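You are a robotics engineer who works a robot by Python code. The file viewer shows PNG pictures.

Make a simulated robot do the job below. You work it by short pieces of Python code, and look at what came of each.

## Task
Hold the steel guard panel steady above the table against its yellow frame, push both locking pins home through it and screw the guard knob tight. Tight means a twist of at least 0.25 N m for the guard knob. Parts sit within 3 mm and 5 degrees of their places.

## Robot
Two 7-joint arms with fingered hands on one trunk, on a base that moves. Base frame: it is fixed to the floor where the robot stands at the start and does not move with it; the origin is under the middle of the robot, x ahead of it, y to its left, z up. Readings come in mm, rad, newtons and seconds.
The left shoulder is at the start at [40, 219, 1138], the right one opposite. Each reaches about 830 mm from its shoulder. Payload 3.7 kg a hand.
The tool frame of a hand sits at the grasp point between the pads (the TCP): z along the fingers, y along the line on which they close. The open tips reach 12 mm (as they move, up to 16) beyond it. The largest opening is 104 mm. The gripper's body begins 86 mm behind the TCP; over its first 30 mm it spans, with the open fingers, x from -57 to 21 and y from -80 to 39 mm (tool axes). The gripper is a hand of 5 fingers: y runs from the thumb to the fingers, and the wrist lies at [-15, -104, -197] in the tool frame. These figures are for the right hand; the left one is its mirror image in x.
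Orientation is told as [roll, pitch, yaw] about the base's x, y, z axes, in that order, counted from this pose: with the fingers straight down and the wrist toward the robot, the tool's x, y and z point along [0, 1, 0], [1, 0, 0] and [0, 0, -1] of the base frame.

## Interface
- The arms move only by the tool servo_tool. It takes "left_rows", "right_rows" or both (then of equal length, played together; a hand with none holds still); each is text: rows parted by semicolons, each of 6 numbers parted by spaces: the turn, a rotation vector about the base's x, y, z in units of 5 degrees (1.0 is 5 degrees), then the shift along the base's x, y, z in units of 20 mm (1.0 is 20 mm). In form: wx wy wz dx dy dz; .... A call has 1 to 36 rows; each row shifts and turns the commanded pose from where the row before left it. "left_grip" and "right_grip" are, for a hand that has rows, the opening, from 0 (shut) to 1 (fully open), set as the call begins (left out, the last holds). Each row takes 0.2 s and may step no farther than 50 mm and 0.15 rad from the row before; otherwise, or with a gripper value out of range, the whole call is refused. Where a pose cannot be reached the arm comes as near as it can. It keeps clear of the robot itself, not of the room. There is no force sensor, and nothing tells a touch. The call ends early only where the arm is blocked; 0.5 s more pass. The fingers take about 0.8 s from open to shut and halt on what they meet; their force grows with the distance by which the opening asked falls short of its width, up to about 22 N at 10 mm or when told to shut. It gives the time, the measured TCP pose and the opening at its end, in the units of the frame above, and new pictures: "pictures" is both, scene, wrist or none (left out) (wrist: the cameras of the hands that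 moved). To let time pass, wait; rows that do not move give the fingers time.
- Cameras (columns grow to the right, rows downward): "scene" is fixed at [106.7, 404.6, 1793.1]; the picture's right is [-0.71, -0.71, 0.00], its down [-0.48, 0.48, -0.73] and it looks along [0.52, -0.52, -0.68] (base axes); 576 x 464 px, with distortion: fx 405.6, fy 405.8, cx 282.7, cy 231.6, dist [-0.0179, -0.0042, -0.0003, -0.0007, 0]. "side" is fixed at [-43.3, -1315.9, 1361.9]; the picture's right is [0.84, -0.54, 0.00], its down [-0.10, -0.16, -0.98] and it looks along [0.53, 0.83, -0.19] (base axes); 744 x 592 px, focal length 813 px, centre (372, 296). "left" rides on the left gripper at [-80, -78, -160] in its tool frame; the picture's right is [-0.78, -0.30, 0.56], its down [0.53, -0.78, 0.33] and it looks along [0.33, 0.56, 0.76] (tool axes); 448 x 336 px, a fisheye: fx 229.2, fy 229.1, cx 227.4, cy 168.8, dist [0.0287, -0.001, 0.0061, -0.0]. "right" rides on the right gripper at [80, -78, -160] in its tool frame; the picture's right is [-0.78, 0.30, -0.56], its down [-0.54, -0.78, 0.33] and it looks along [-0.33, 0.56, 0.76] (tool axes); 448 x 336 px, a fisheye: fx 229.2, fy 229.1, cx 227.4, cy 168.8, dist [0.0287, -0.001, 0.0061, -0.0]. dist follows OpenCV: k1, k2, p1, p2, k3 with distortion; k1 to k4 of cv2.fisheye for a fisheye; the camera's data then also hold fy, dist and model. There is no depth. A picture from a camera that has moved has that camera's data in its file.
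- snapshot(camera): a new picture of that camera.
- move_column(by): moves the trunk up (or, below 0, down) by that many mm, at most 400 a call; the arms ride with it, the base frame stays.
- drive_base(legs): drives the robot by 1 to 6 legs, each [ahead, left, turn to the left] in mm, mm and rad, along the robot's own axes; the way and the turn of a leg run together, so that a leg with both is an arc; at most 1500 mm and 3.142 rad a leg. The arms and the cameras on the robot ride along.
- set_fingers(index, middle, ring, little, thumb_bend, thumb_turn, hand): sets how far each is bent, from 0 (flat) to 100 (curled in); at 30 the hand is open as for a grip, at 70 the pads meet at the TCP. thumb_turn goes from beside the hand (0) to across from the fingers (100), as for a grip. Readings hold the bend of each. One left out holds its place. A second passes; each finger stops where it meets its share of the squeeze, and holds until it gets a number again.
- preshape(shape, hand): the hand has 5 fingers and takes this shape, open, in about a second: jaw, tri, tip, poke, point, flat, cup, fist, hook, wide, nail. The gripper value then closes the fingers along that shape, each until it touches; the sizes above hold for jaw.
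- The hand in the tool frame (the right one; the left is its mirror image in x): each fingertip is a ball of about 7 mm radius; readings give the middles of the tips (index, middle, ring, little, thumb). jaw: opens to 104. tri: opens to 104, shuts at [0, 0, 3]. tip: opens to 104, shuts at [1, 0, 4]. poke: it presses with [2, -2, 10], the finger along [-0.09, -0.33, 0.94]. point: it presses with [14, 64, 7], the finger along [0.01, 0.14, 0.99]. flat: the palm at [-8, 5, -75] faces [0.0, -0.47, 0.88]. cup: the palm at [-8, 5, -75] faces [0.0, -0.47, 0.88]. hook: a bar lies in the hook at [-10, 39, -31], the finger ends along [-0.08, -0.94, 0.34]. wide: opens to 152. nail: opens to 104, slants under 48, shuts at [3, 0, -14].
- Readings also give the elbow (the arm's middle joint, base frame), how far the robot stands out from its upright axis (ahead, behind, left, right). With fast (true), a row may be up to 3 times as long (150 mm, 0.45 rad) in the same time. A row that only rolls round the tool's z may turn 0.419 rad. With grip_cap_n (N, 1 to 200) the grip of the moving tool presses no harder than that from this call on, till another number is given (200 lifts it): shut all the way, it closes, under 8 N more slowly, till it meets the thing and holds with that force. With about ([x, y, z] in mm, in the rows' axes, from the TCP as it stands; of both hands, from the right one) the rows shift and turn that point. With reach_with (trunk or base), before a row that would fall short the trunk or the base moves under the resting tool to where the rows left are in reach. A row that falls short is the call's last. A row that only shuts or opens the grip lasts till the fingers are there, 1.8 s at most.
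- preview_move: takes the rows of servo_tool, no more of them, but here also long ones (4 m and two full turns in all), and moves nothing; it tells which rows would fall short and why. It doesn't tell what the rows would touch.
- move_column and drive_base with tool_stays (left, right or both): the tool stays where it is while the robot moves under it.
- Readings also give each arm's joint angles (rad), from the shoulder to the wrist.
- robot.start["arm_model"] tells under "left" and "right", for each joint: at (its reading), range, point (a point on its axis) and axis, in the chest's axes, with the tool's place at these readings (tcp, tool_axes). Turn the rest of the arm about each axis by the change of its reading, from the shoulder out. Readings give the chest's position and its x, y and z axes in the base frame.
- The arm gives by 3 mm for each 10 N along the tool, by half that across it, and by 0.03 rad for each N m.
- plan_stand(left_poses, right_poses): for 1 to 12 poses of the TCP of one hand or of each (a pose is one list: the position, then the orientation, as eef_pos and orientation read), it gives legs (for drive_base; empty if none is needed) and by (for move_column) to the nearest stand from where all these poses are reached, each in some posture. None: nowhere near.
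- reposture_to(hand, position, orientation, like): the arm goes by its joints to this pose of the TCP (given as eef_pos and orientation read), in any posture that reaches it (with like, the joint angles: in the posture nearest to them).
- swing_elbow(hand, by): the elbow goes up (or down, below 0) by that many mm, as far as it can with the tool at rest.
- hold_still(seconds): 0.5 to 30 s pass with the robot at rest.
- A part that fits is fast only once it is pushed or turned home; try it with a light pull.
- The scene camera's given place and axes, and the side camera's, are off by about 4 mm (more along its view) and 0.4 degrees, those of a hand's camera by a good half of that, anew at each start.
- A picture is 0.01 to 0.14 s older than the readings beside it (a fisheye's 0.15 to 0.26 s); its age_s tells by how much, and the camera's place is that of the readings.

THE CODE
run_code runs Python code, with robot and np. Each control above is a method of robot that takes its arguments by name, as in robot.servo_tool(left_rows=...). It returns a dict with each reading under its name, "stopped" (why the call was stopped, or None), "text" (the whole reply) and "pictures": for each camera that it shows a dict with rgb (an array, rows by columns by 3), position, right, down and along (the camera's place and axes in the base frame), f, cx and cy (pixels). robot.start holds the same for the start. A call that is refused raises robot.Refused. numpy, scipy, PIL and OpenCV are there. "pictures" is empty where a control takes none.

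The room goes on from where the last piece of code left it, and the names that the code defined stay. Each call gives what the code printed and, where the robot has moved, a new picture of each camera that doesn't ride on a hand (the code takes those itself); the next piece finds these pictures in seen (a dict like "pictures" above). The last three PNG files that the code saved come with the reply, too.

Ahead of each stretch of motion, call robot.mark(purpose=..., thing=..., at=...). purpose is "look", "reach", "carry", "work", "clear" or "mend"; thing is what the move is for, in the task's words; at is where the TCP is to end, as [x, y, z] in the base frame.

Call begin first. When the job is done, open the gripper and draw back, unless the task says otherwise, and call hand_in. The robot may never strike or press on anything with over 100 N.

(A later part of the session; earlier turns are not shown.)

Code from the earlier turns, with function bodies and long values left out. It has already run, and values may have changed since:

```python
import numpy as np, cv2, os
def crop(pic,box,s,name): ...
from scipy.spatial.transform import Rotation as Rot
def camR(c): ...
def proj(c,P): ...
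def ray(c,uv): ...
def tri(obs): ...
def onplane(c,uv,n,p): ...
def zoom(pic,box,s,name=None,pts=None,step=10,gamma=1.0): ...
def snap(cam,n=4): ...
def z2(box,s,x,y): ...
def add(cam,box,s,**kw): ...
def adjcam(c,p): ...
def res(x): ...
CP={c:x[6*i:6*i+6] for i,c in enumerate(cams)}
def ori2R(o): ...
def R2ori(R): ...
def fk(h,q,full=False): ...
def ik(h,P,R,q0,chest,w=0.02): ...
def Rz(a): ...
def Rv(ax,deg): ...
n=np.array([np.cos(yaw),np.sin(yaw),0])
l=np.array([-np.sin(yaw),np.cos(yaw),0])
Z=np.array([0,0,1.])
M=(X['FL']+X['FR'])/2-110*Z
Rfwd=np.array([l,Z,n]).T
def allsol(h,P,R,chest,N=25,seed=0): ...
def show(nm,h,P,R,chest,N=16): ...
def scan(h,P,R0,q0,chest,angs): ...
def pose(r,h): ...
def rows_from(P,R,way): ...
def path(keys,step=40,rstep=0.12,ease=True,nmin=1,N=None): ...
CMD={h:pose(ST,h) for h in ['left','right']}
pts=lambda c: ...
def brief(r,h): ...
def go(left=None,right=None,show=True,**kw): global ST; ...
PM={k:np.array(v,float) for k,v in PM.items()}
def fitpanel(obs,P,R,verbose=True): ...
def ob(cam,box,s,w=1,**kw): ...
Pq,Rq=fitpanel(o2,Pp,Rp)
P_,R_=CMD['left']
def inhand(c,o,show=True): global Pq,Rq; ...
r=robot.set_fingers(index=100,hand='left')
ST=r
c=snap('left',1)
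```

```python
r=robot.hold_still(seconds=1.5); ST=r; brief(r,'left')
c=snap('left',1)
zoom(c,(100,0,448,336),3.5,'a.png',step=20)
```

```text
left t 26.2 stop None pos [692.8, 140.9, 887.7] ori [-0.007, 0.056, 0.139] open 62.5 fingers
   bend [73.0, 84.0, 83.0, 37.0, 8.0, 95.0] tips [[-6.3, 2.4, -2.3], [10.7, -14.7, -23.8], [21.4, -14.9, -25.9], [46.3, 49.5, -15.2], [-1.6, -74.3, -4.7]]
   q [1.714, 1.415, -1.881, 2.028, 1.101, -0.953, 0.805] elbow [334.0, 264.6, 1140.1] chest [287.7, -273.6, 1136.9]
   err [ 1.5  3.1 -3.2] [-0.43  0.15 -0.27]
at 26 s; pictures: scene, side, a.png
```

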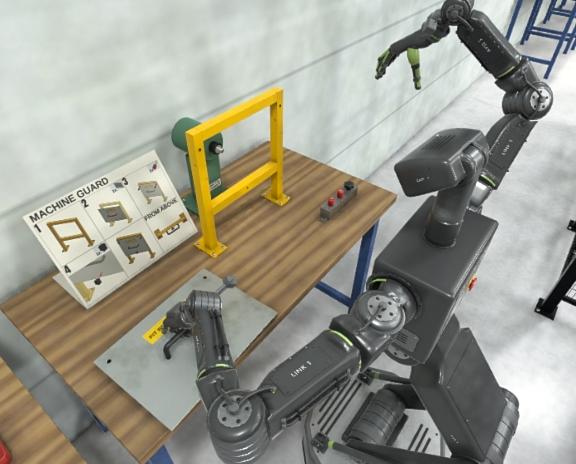

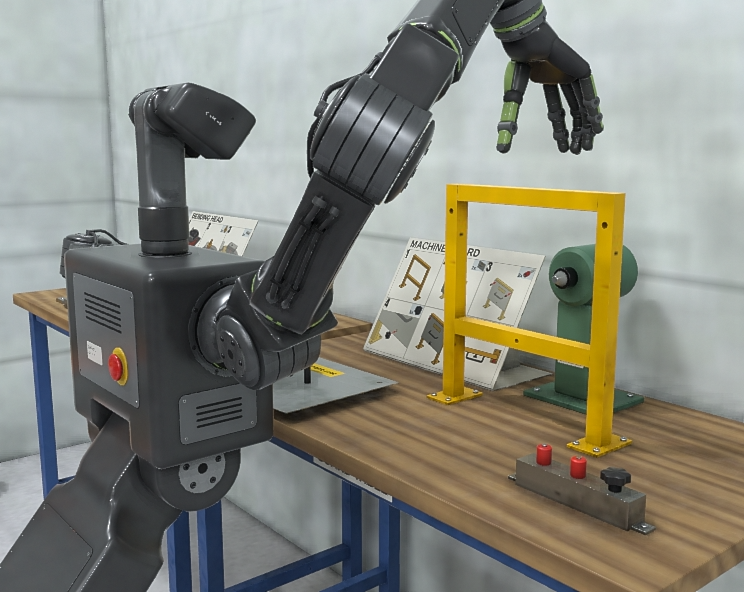

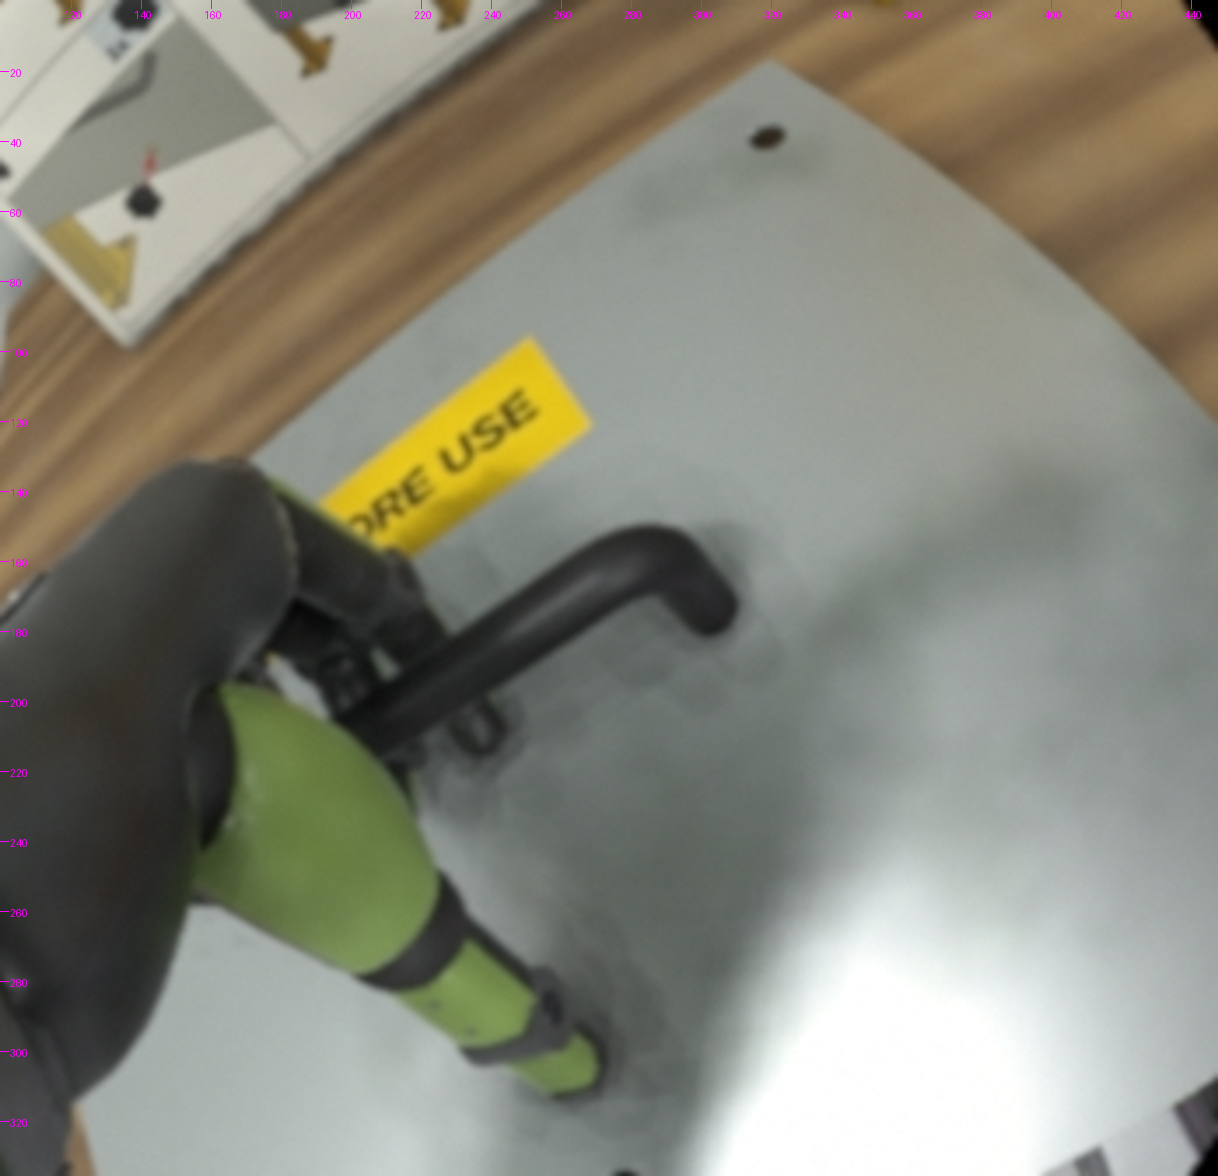

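```python
r=robot.set_fingers(index=100,middle=81,ring=80,hand='left'); ST=r; brief(r,'left')
c=snap('left',1)
zoom(c,(100,0,448,336),3.5,'a.png',step=20)
```

```text
left t 27.4 stop None pos [692.8, 140.8, 891.1] ori [-0.003, 0.052, 0.143] open 47.2 fingers
   bend [80.0, 81.0, 81.0, 37.0, 7.0, 95.0] tips [[-3.3, -13.5, -14.5], [8.7, -11.4, -18.6], [22.3, -12.3, -21.8], [46.3, 49.5, -15.2], [-1.6, -74.3, -4.7]]
   q [1.716, 1.414, -1.88, 2.033, 1.094, -0.96, 0.812] elbow [334.0, 264.6, 1140.1] chest [287.2, -274.1, 1136.9]
   err [1.5 3.  0.2] [-0.17 -0.04 -0.06]
at 27 s; pictures: scene, side, a.png
```

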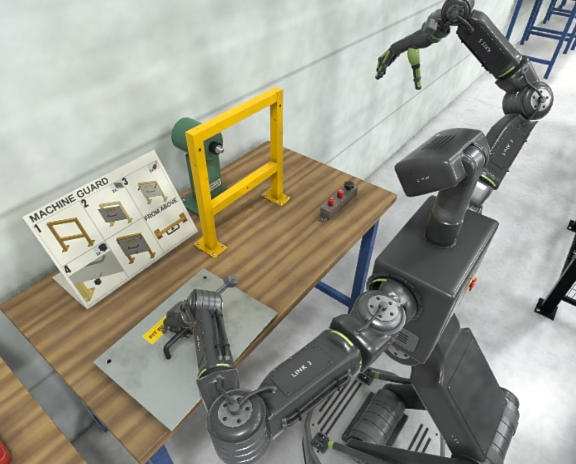

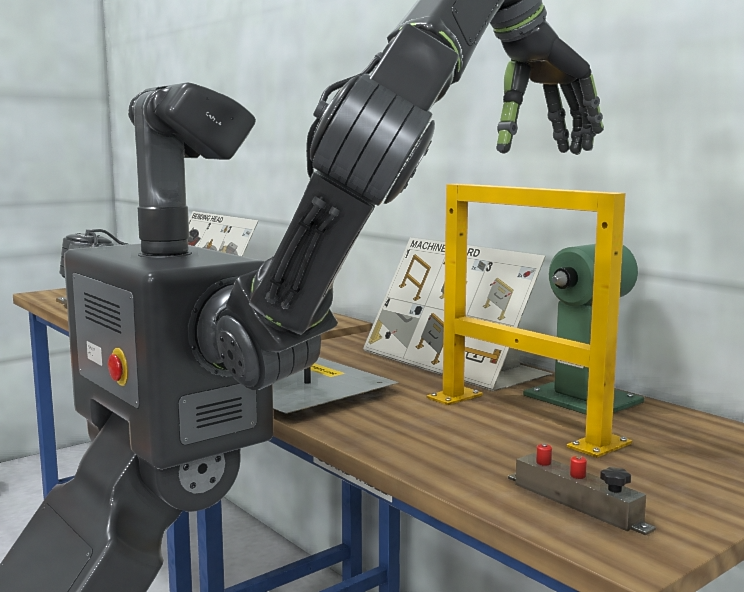

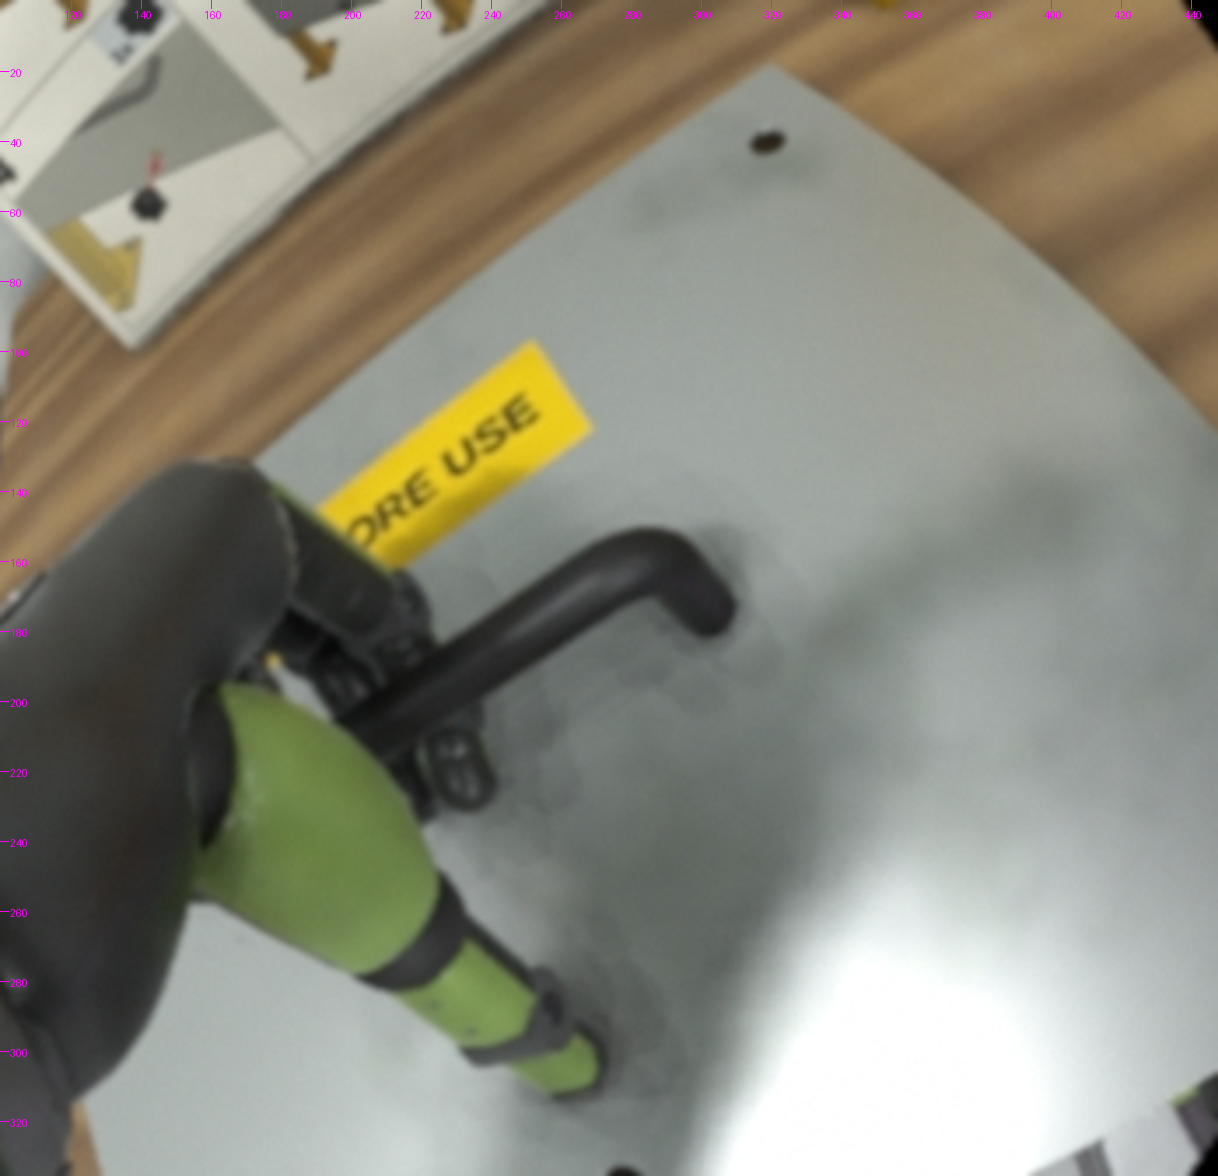

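```python
P_,R_=CMD['left']
Rg2=Rv(Rz(np.radians(1.7))@l,2.5)@R_
Pg2=P_+np.array([-2.0,-0.5,-13.])
r=go(left=path([CMD['left'],(Pg2,Rg2)],N=4))
r=robot.set_fingers(index=100,middle=100,ring=100,hand='left'); ST=r; brief(r,'left')
c=snap('left',1)
zoom(c,(100,0,448,336),3.5,'a.png',step=20)
```

```text
left t 28.8 stop None pos [689.5, 139.4, 879.5] ori [-0.001, 0.097, 0.139] open 44.1 fingers
   bend [83.0, 81.0, 80.0, 37.0, 7.0, 95.0] tips [[-4.3, -18.6, -18.8], [8.7, -11.4, -18.6], [24.2, -11.7, -19.9], [46.3, 49.5, -15.2], [-1.6, -74.3, -4.7]]
   q [1.698, 1.391, -1.885, 2.002, 1.126, -0.969, 0.791] elbow [342.2, 263.5, 1139.4] chest [286.0, -274.9, 1137.7]
   err [0.2 2.1 1.6] [-0.06  0.05 -0.29]
left t 30.1 stop None pos [690.0, 139.3, 877.3] ori [-0.004, 0.099, 0.138] open 48.8 fingers
   bend [87.0, 92.0, 91.0, 37.0, 7.0, 95.0] tips [[-4.3, -17.5, -32.4], [9.4, -19.1, -42.4], [21.7, -24.4, -44.3], [46.3, 49.5, -15.2], [-1.2, -75.8, -5.9]]
   q [1.695, 1.391, -1.888, 1.998, 1.126, -0.963, 0.791] elbow [340.0, 262.4, 1140.9] chest [287.4, -273.5, 1136.5]
   err [ 0.7  2.  -0.6] [-0.25  0.14 -0.33]
at 30 s; pictures: scene, side, a.png
```

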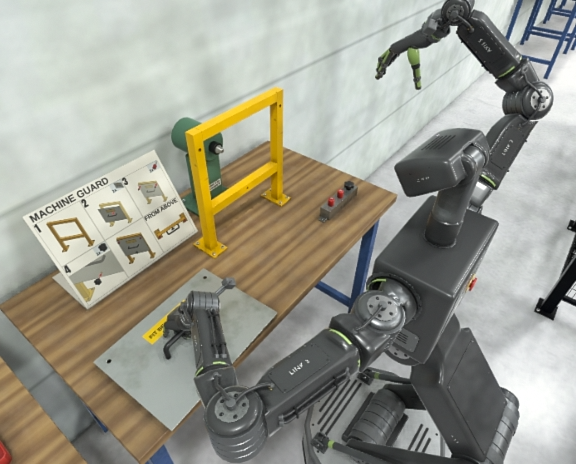

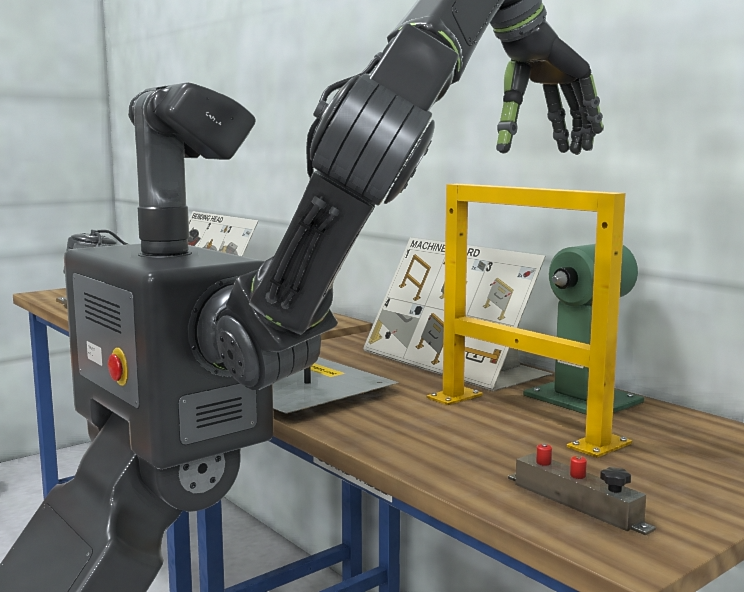

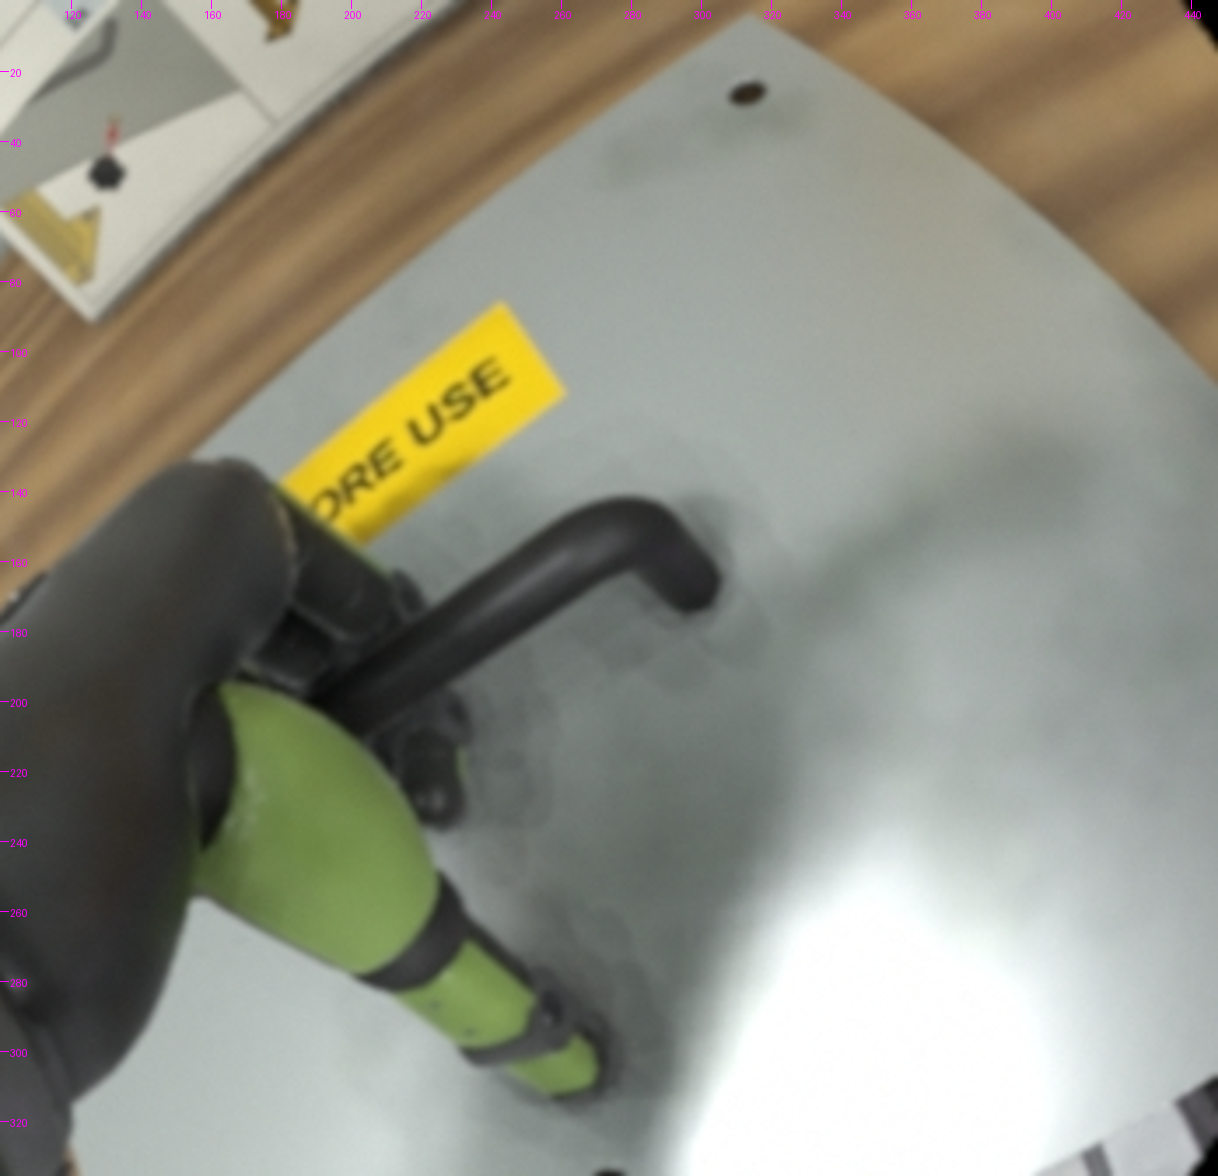

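```python
inhand(c,ob(c,(100,0),3.5,PR=(747,93),cTR=(750,12),lTR=(502,300),lBR=(568,393),hR=(694,587),PK=(609,1190)))
P_,R_=CMD['left']
robot.mark(purpose='carry',thing='steel guard panel',at=[940,-283,1119])
r=go(left=path([CMD['left'],(P_+n*3,R_),(P_+n*5+Z*3,R_),(P_+n*5+Z*30,R_)],N=10))
c=snap('left',1)
zoom(c,(100,0,448,336),3.5,'a.png',step=20)
```

```text
res [('PR', [0.5, 0.0]), ('cTR', [0.1, 0.0]), ('lTR', [0.4, -0.1]), ('lBR', [-0.5, 0.2]), ('hR', [-0.9, -0.1]), ('PK', [0.6, 0.1])]
panel [690.  149.2 879. ] bar in tool [  9.7  -3.4 -44.6] rot in tool [-6.1  0.1 -1.1]
tips over plate [25.4, 35.5, 37.9, 1.1, 5.2]
left t 33.3 stop None pos [694.3, 139.9, 909.2] ori [-0.007, 0.103, 0.14] open 58.0 fingers
   bend [94.0, 96.0, 91.0, 39.0, 9.0, 100.0] tips [[-5.0, -14.7, -48.2], [10.0, -13.1, -49.6], [22.4, -22.5, -44.8], [40.6, 48.7, -15.2], [1.6, -70.8, -3.3]]
   q [1.738, 1.388, -1.838, 2.002, 1.194, -1.038, 0.754] elbow [341.5, 262.5, 1148.6] chest [288.2, -272.9, 1141.6]
   err [0.  2.1 1.3] [-0.45  0.34 -0.2 ]
at 33 s; pictures: scene, side, a.png
```

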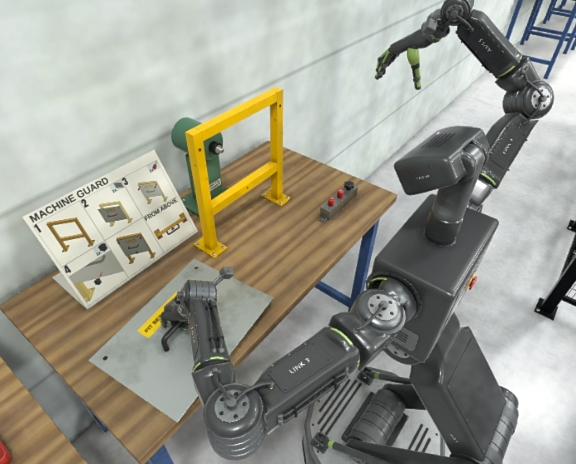

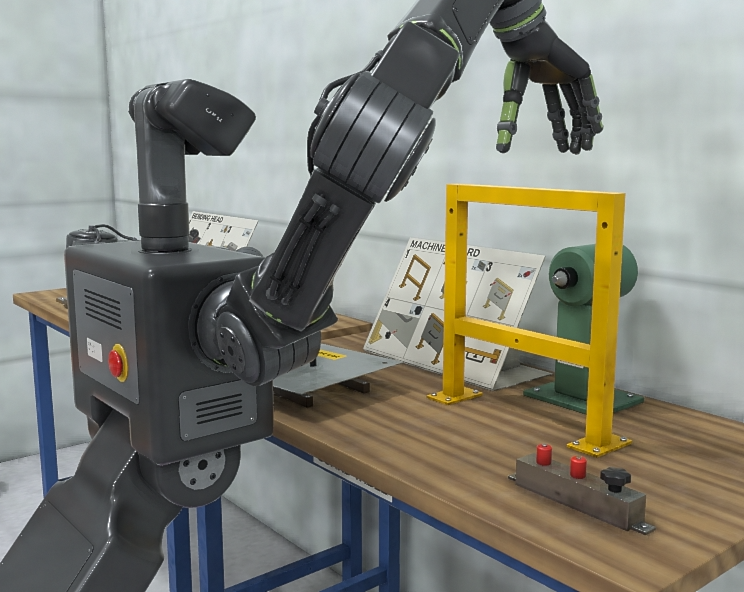

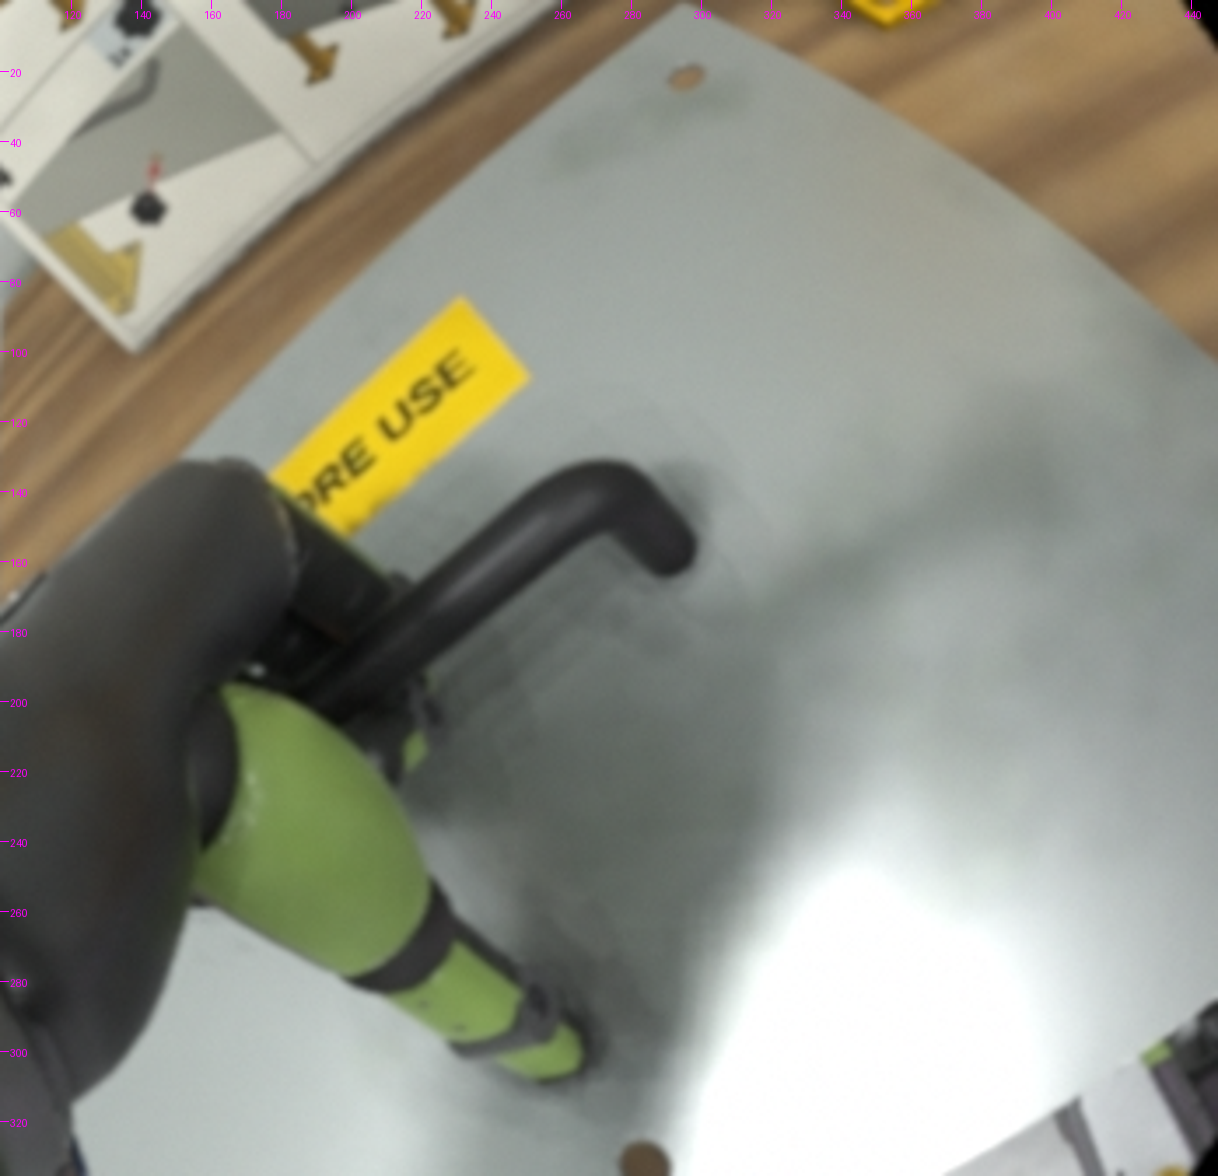

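```python
c=snap('left',2)
inhand(c,ob(c,(100,0),3.5,PR=(686,77),cTR=(682,0),lTR=(461,294),lBR=(532,377),hR=(670,551),PK=(644,1167)))
zoom(c,(100,0,448,336),3.5,'a.png',step=20,pts=proj(c,[Pq+Rq@v for v in PM.values()]))
sc=snap('scene',2); sc=adjcam(sc,CP['scene'])
zoom(sc,(80,245,290,440),5,'b.png',pts=proj(sc,[Pq+Rq@v for v in PM.values()]))
```

```text
res [('PR', [0.1, -0.1]), ('cTR', [0.2, 0.1]), ('lTR', [0.3, -0.1]), ('lBR', [-0.4, 0.1]), ('hR', [-0.4, -0.0]), ('PK', [0.3, 0.0])]
panel [696.3 146.5 914.6] bar in tool [  6.3  -2.8 -48.4] rot in tool [-6.8 -0.5 -5.8]
tips over plate [37.2, 38.4, 34.8, -3.1, -0.7]
at 33 s; pictures: a.png, b.png
```

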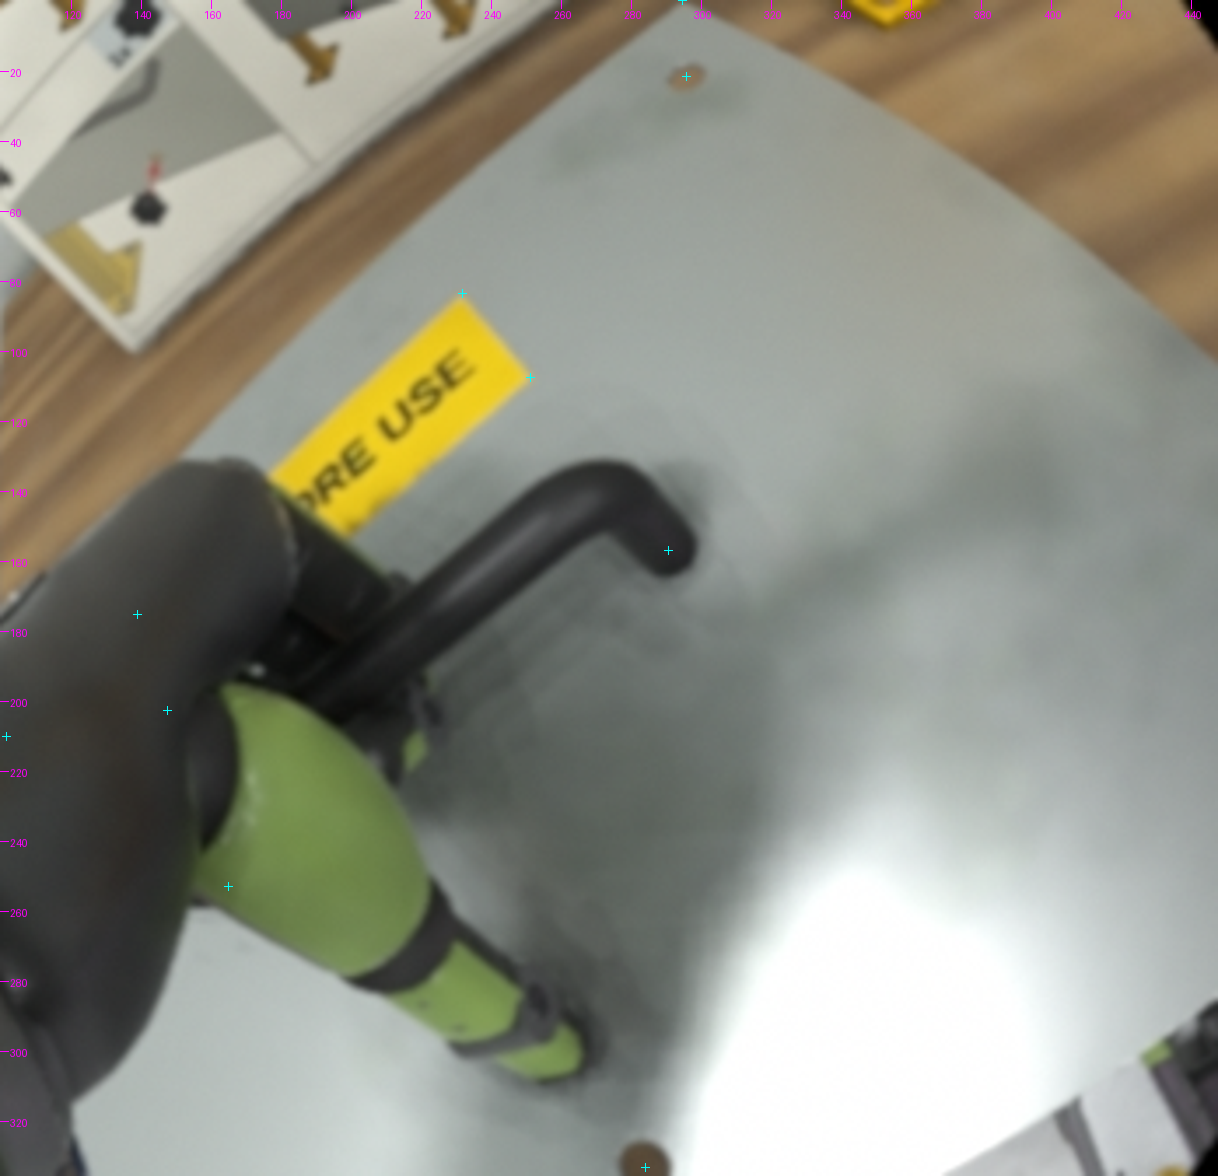

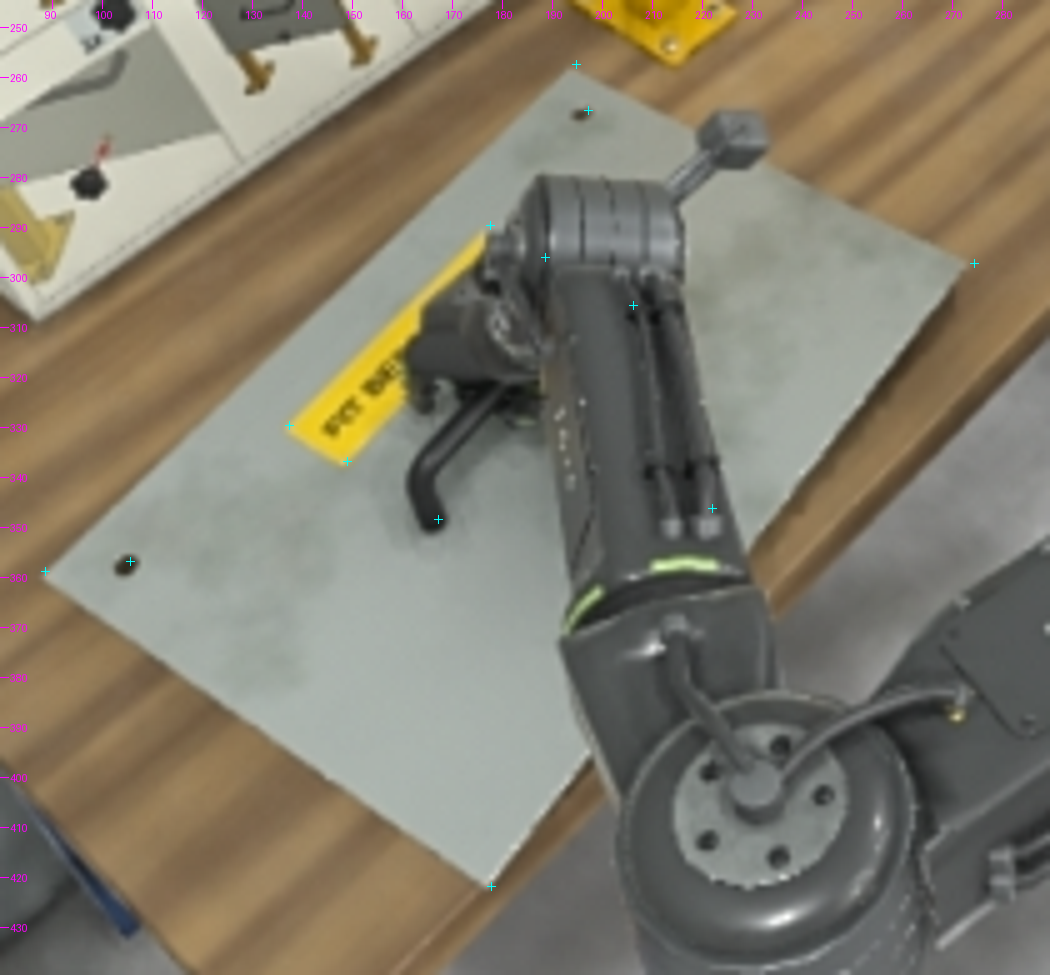

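```python
Ph,Rh=pose(ST,'left'); Rhp=Rh.T@Rq; php=Rh.T@(Pq-Ph)
def hand_for(Pp,Rp): R=Rp@Rhp.T; return (Pp-R@php,R)
def Rtilt(d): return Rv(l,-d)@np.array([l,n,-Z]).T
print(np.abs(Rtilt(90)-Rfwd).max())
kB=hand_for(np.array([705,120,1005.]),Rtilt(18)); kC=hand_for(np.array([735,-10,1085.]),Rtilt(55))
kD=hand_for(np.array([810,-200,1119.]),Rtilt(84)); kE=hand_for(M-50*n,Rtilt(90)); kF=hand_for(M,Rtilt(90))
wall=path([CMD['left'],kB,kC,kD,kE,kF],N=34)
print(robot.preview_move(left_rows=rows_from(*CMD['left'],wall))['text'])
w=path([CMD['left'],kB,kC],step=22,rstep=0.075); print(len(w))
robot.mark(purpose='carry',thing='steel guard panel',at=list(kF[0].round(0)))
r=go(left=w)
c=snap('left',2)
Ph,Rh=pose(ST,'left'); Pq,Rq=Ph+Rh@php,Rh@Rhp
zoom(c,(100,0,448,336),3.5,'a.png',step=20,pts=proj(c,[Pq+Rq@v for v in PM.values()]))
```

```text
1.1102230246251565e-16
left hand would fall short: row 15, 16 (row 15: joint 4 at its end (1 is at the shoulder); short by 9.0 mm and 0.035 rad; another posture of the arm reaches the last pose; with reach_with the robot looks for a place from which the rows are in reach)
left fingertips at the last pose, as now bent (base frame): [[896.0, -287.0, 1108.0], [892.0, -273.0, 1110.0], [894.0, -259.0, 1102.0], [931.0, -243.0, 1171.0], [931.0, -269.0, 1048.0]]
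15
left t 36.6 stop None pos [735.9, 5.7, 1079.4] ori [0.112, -0.763, -0.027] open 58.0 fingers
   bend [95.0, 96.0, 92.0, 34.0, 13.0, 100.0] tips [[-5.4, -13.8, -48.4], [8.5, -14.7, -51.1], [22.5, -24.5, -46.0], [45.2, 53.3, -16.5], [2.1, -71.3, -4.3]]
   q [1.789, 1.286, -1.759, 2.515, 0.208, -1.171, 1.463] elbow [371.6, 256.3, 1159.2] chest [288.7, -273.7, 1140.6]
   err [-2.1 21.3  0.4] [-0.43  4.09 -0.05]
at 37 s; pictures: scene, side, a.png
```

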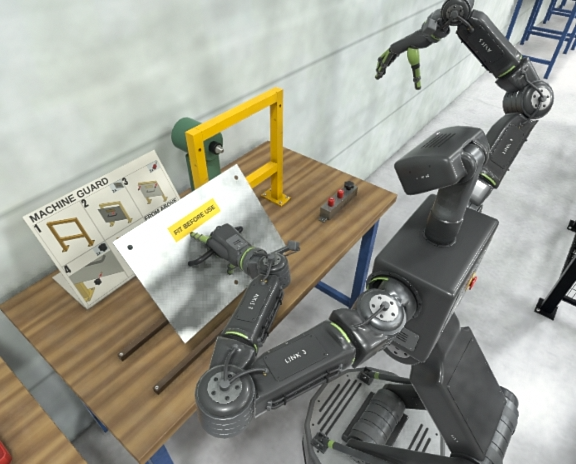

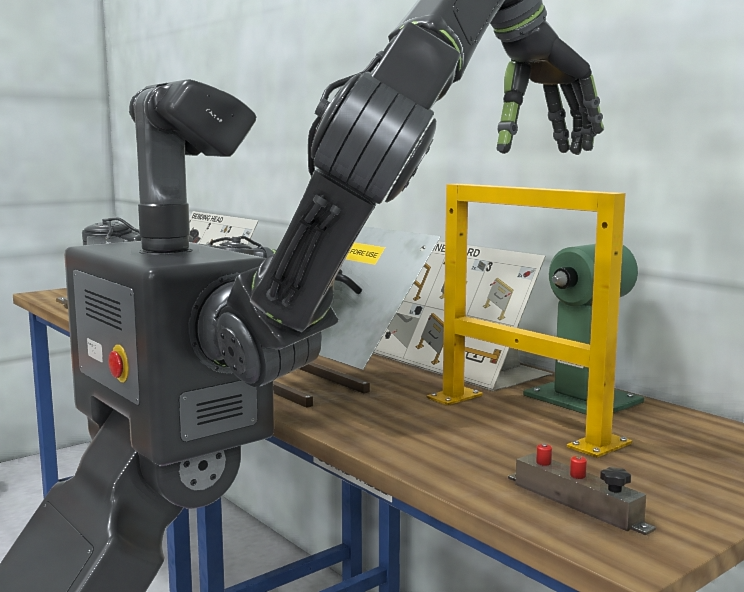

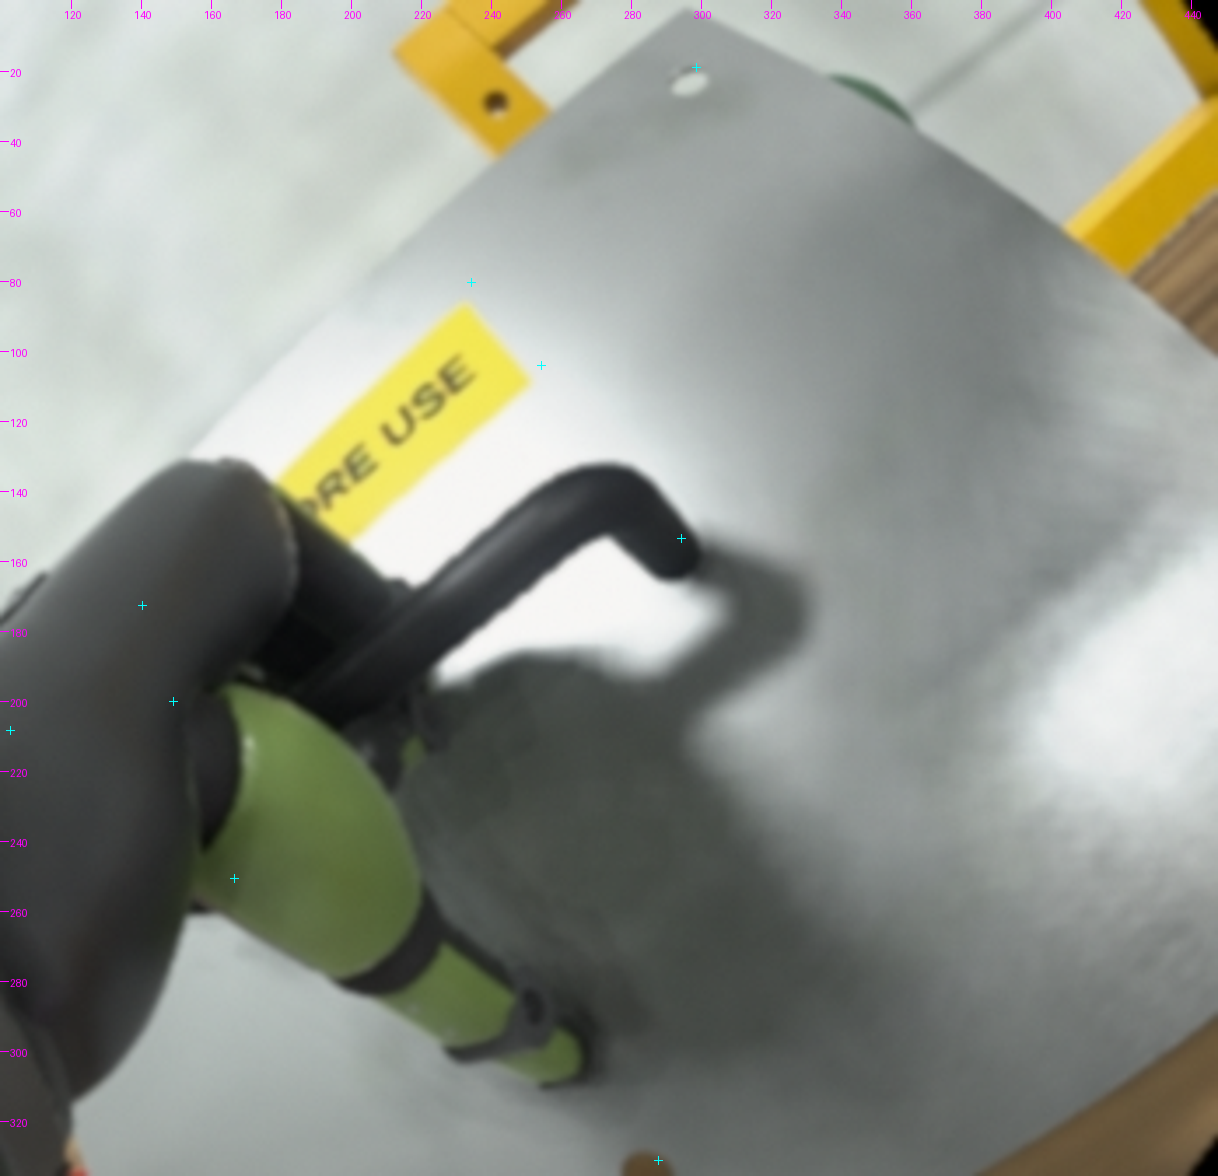

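```python
print(r['text'][-900:])
print(robot.preview_move(left_rows='0 0 0 0 0 0')['text'])
for nm,(P_,R_) in [('cmd',CMD['left']),('meas',pose(ST,'left'))]:
    print(nm,[(P_+R_@np.array(t)).round(0) for t in ST['left_fingertips']])
```

```text
eft_elbow: [371.6, 256.3, 1159.2]
left hand out of reach, approached as far as the arm can: row 14 (row 14: joint 4 at its end (1 is at the shoulder); short by 13.0 mm and 0.052 rad)
right_eef_pos: [653.7, -599.8, 1355.3]
right_orientation: [0.002, 0.003, 0.115]
right_opening: 103.5
right_shape: jaw
right_bend: [30.0, 30.0, 30.0, 30.0, 30.0, 97.0]
right_fingertips: [[5.8, 57.5, 2.8], [-10.8, 59.1, 4.2], [-27.8, 59.3, -0.7], [-42.7, 56.9, -19.6], [-0.4, -59.5, 2.6]]
right_joint angles: [0.218, 2.318, 0.531, 1.473, -0.904, 1.611, -2.868]
right_elbow: [345.2, -714.7, 1361.7]
left joints allow a turn about the tool's z of: [0.698, 0.0]
trunk travel left (down, up): [-375.0, 96.0]
robot x, y, heading: [287.0, -276.9, 0.109]
stands out: [515.0, 358.0, 581.0, 519.0]
chest position: [288.7, -273.7, 1140.6]
chest axes: [[0.9935, 0.1137, -0.0019], [-0.1137, 0.9935, -0.0009], [0.0018, 0.0011, 1.0]]
every row is in reach
left fingertips at the last pose, as now bent (base frame): [[691.0, -3.0, 1103.0], [688.0, 10.0, 1105.0], [685.0, 24.0, 1096.0], [759.0, 48.0, 1131.0], [680.0, 9.0, 1031.0]]
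cmd [array([ 693.,  -25., 1101.]), array([ 690.,  -12., 1103.]), array([ 686.,    3., 1093.]), array([ 759.,   26., 1133.]), array([ 687.,  -12., 1029.])]
meas [array([ 693.,   -4., 1104.]), array([ 690.,   10., 1107.]), array([ 685.,   24., 1097.]), array([ 761.,   48., 1132.]), array([ 681.,    9., 1033.])]
at 37 s; pictures: scene, side
```

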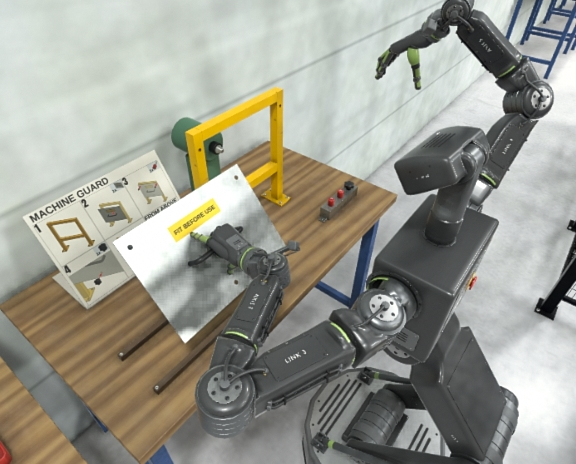

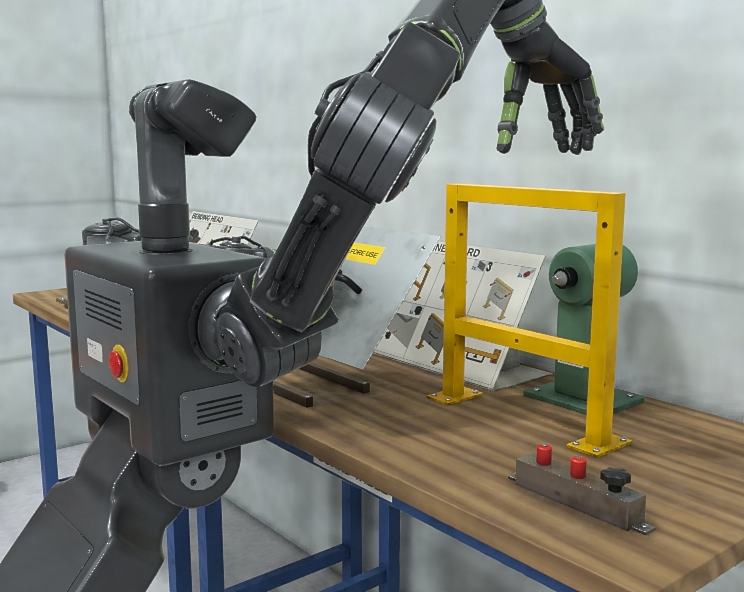

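```python
def sync(h):
    import re,ast
    t=robot.preview_move(**{h+'_rows':'0 0 0 0 0 0'})['text']
    tips=np.array(ast.literal_eval(t[t.index('[['):t.index(']]')+2]))
    P_,R_=pose(ST,h); d=(tips-(np.array(ST[h+'_fingertips'])@R_.T+P_)).mean(0)
    CMD[h]=(P_+d,R_); print('sync',d.round(1))
def ok(left=None,right=None):
    a={}
    if left is not None: a['left_rows']=rows_from(*CMD['left'],left)
    if right is not None: a['right_rows']=rows_from(*CMD['right'],right)
    t=robot.preview_move(**a)['text']; g=t.startswith('every row is in reach')
    if not g: print(t)
    return g
sync('left')
k1=hand_for(np.array([778,-65,1102.]),Rtilt(62)); k2=hand_for(np.array([835,-190,1119.]),Rtilt(81)); kE=hand_for(M-45*n,Rtilt(90))
w=path([CMD['left'],k1,k2,kE],step=24,rstep=0.075); print(len(w))
if ok(left=w+path([kE,kF],N=3)):
    r=go(left=w)
    c=snap('left',1); c=snap('left',1); c=snap('left',2)
    Ph,Rh=pose(ST,'left'); Pq,Rq=Ph+Rh@php,Rh@Rhp
    zoom(c,(100,0,448,336),3.5,'a.png',step=20,pts=proj(c,[Pq+Rq@v for v in PM.values()]))
```

```text
sync [-1.4  0.2 -1.5]
17
left t 41.1 stop None pos [899.4, -283.5, 1116.8] ori [0.693, -1.408, -0.568] open 58.9 fingers
   bend [95.0, 97.0, 92.0, 38.0, 11.0, 100.0] tips [[-4.7, -15.1, -49.8], [8.7, -16.6, -52.6], [22.5, -24.5, -46.0], [42.3, 50.4, -16.3], [2.3, -71.9, -4.8]]
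   q [1.553, 0.077, -1.855, 1.576, -0.552, -1.611, 1.759] elbow [614.4, -10.3, 1125.3] chest [290.5, -277.4, 1135.7]
   err [-0.   0.4  1.1] [0.06 0.37 0.16]
at 41 s; pictures: scene, side, a.png
```

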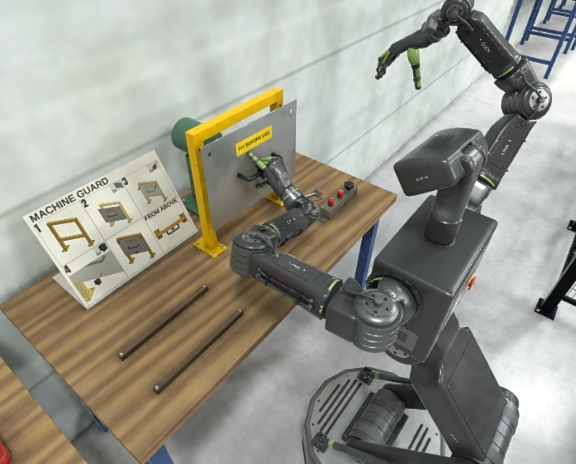

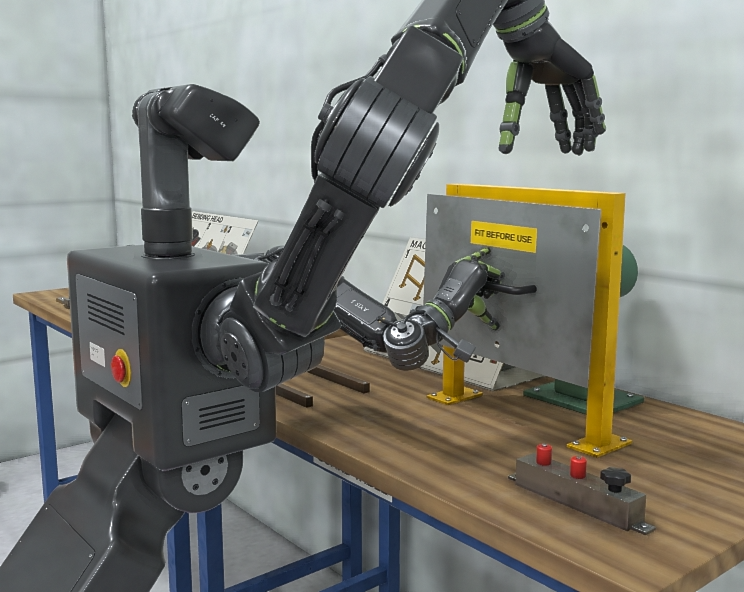

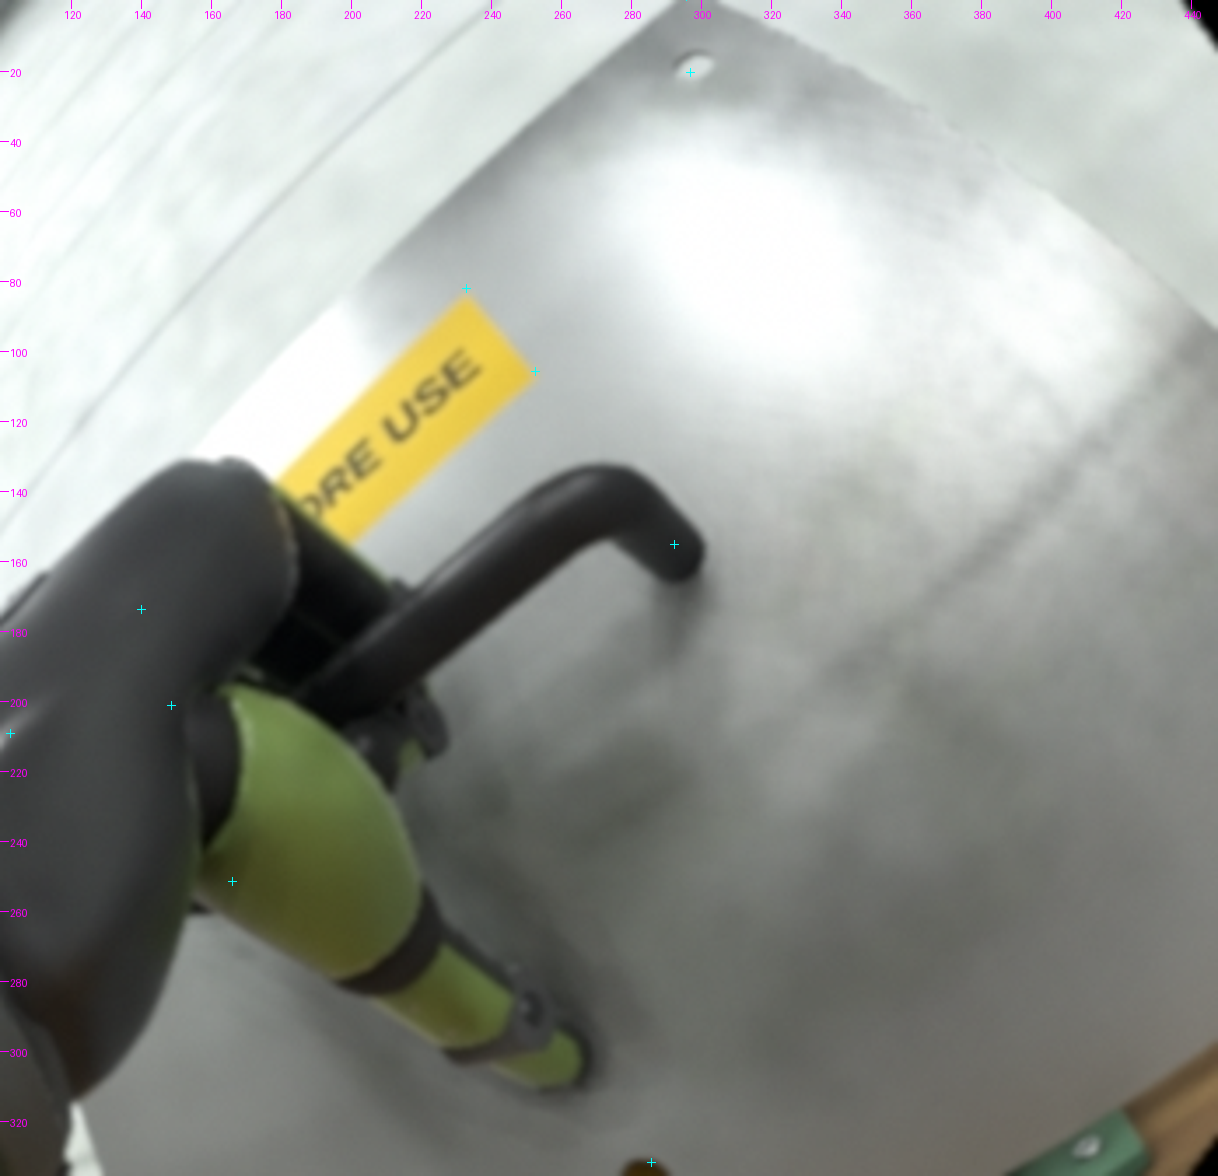

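```python
def fx(cam,n_=4): return adjcam(snap(cam,n_),CP[cam])
sd=fx('side'); sc=fx('scene')
pp=lambda c:proj(c,[Pq+Rq@v for v in PM.values()])
zoom(sd,(418,180,630,410),5,'a.png')
zoom(sc,(180,80,310,240),7,'b.png')
```

```text
at 41 s; pictures: a.png, b.png
```

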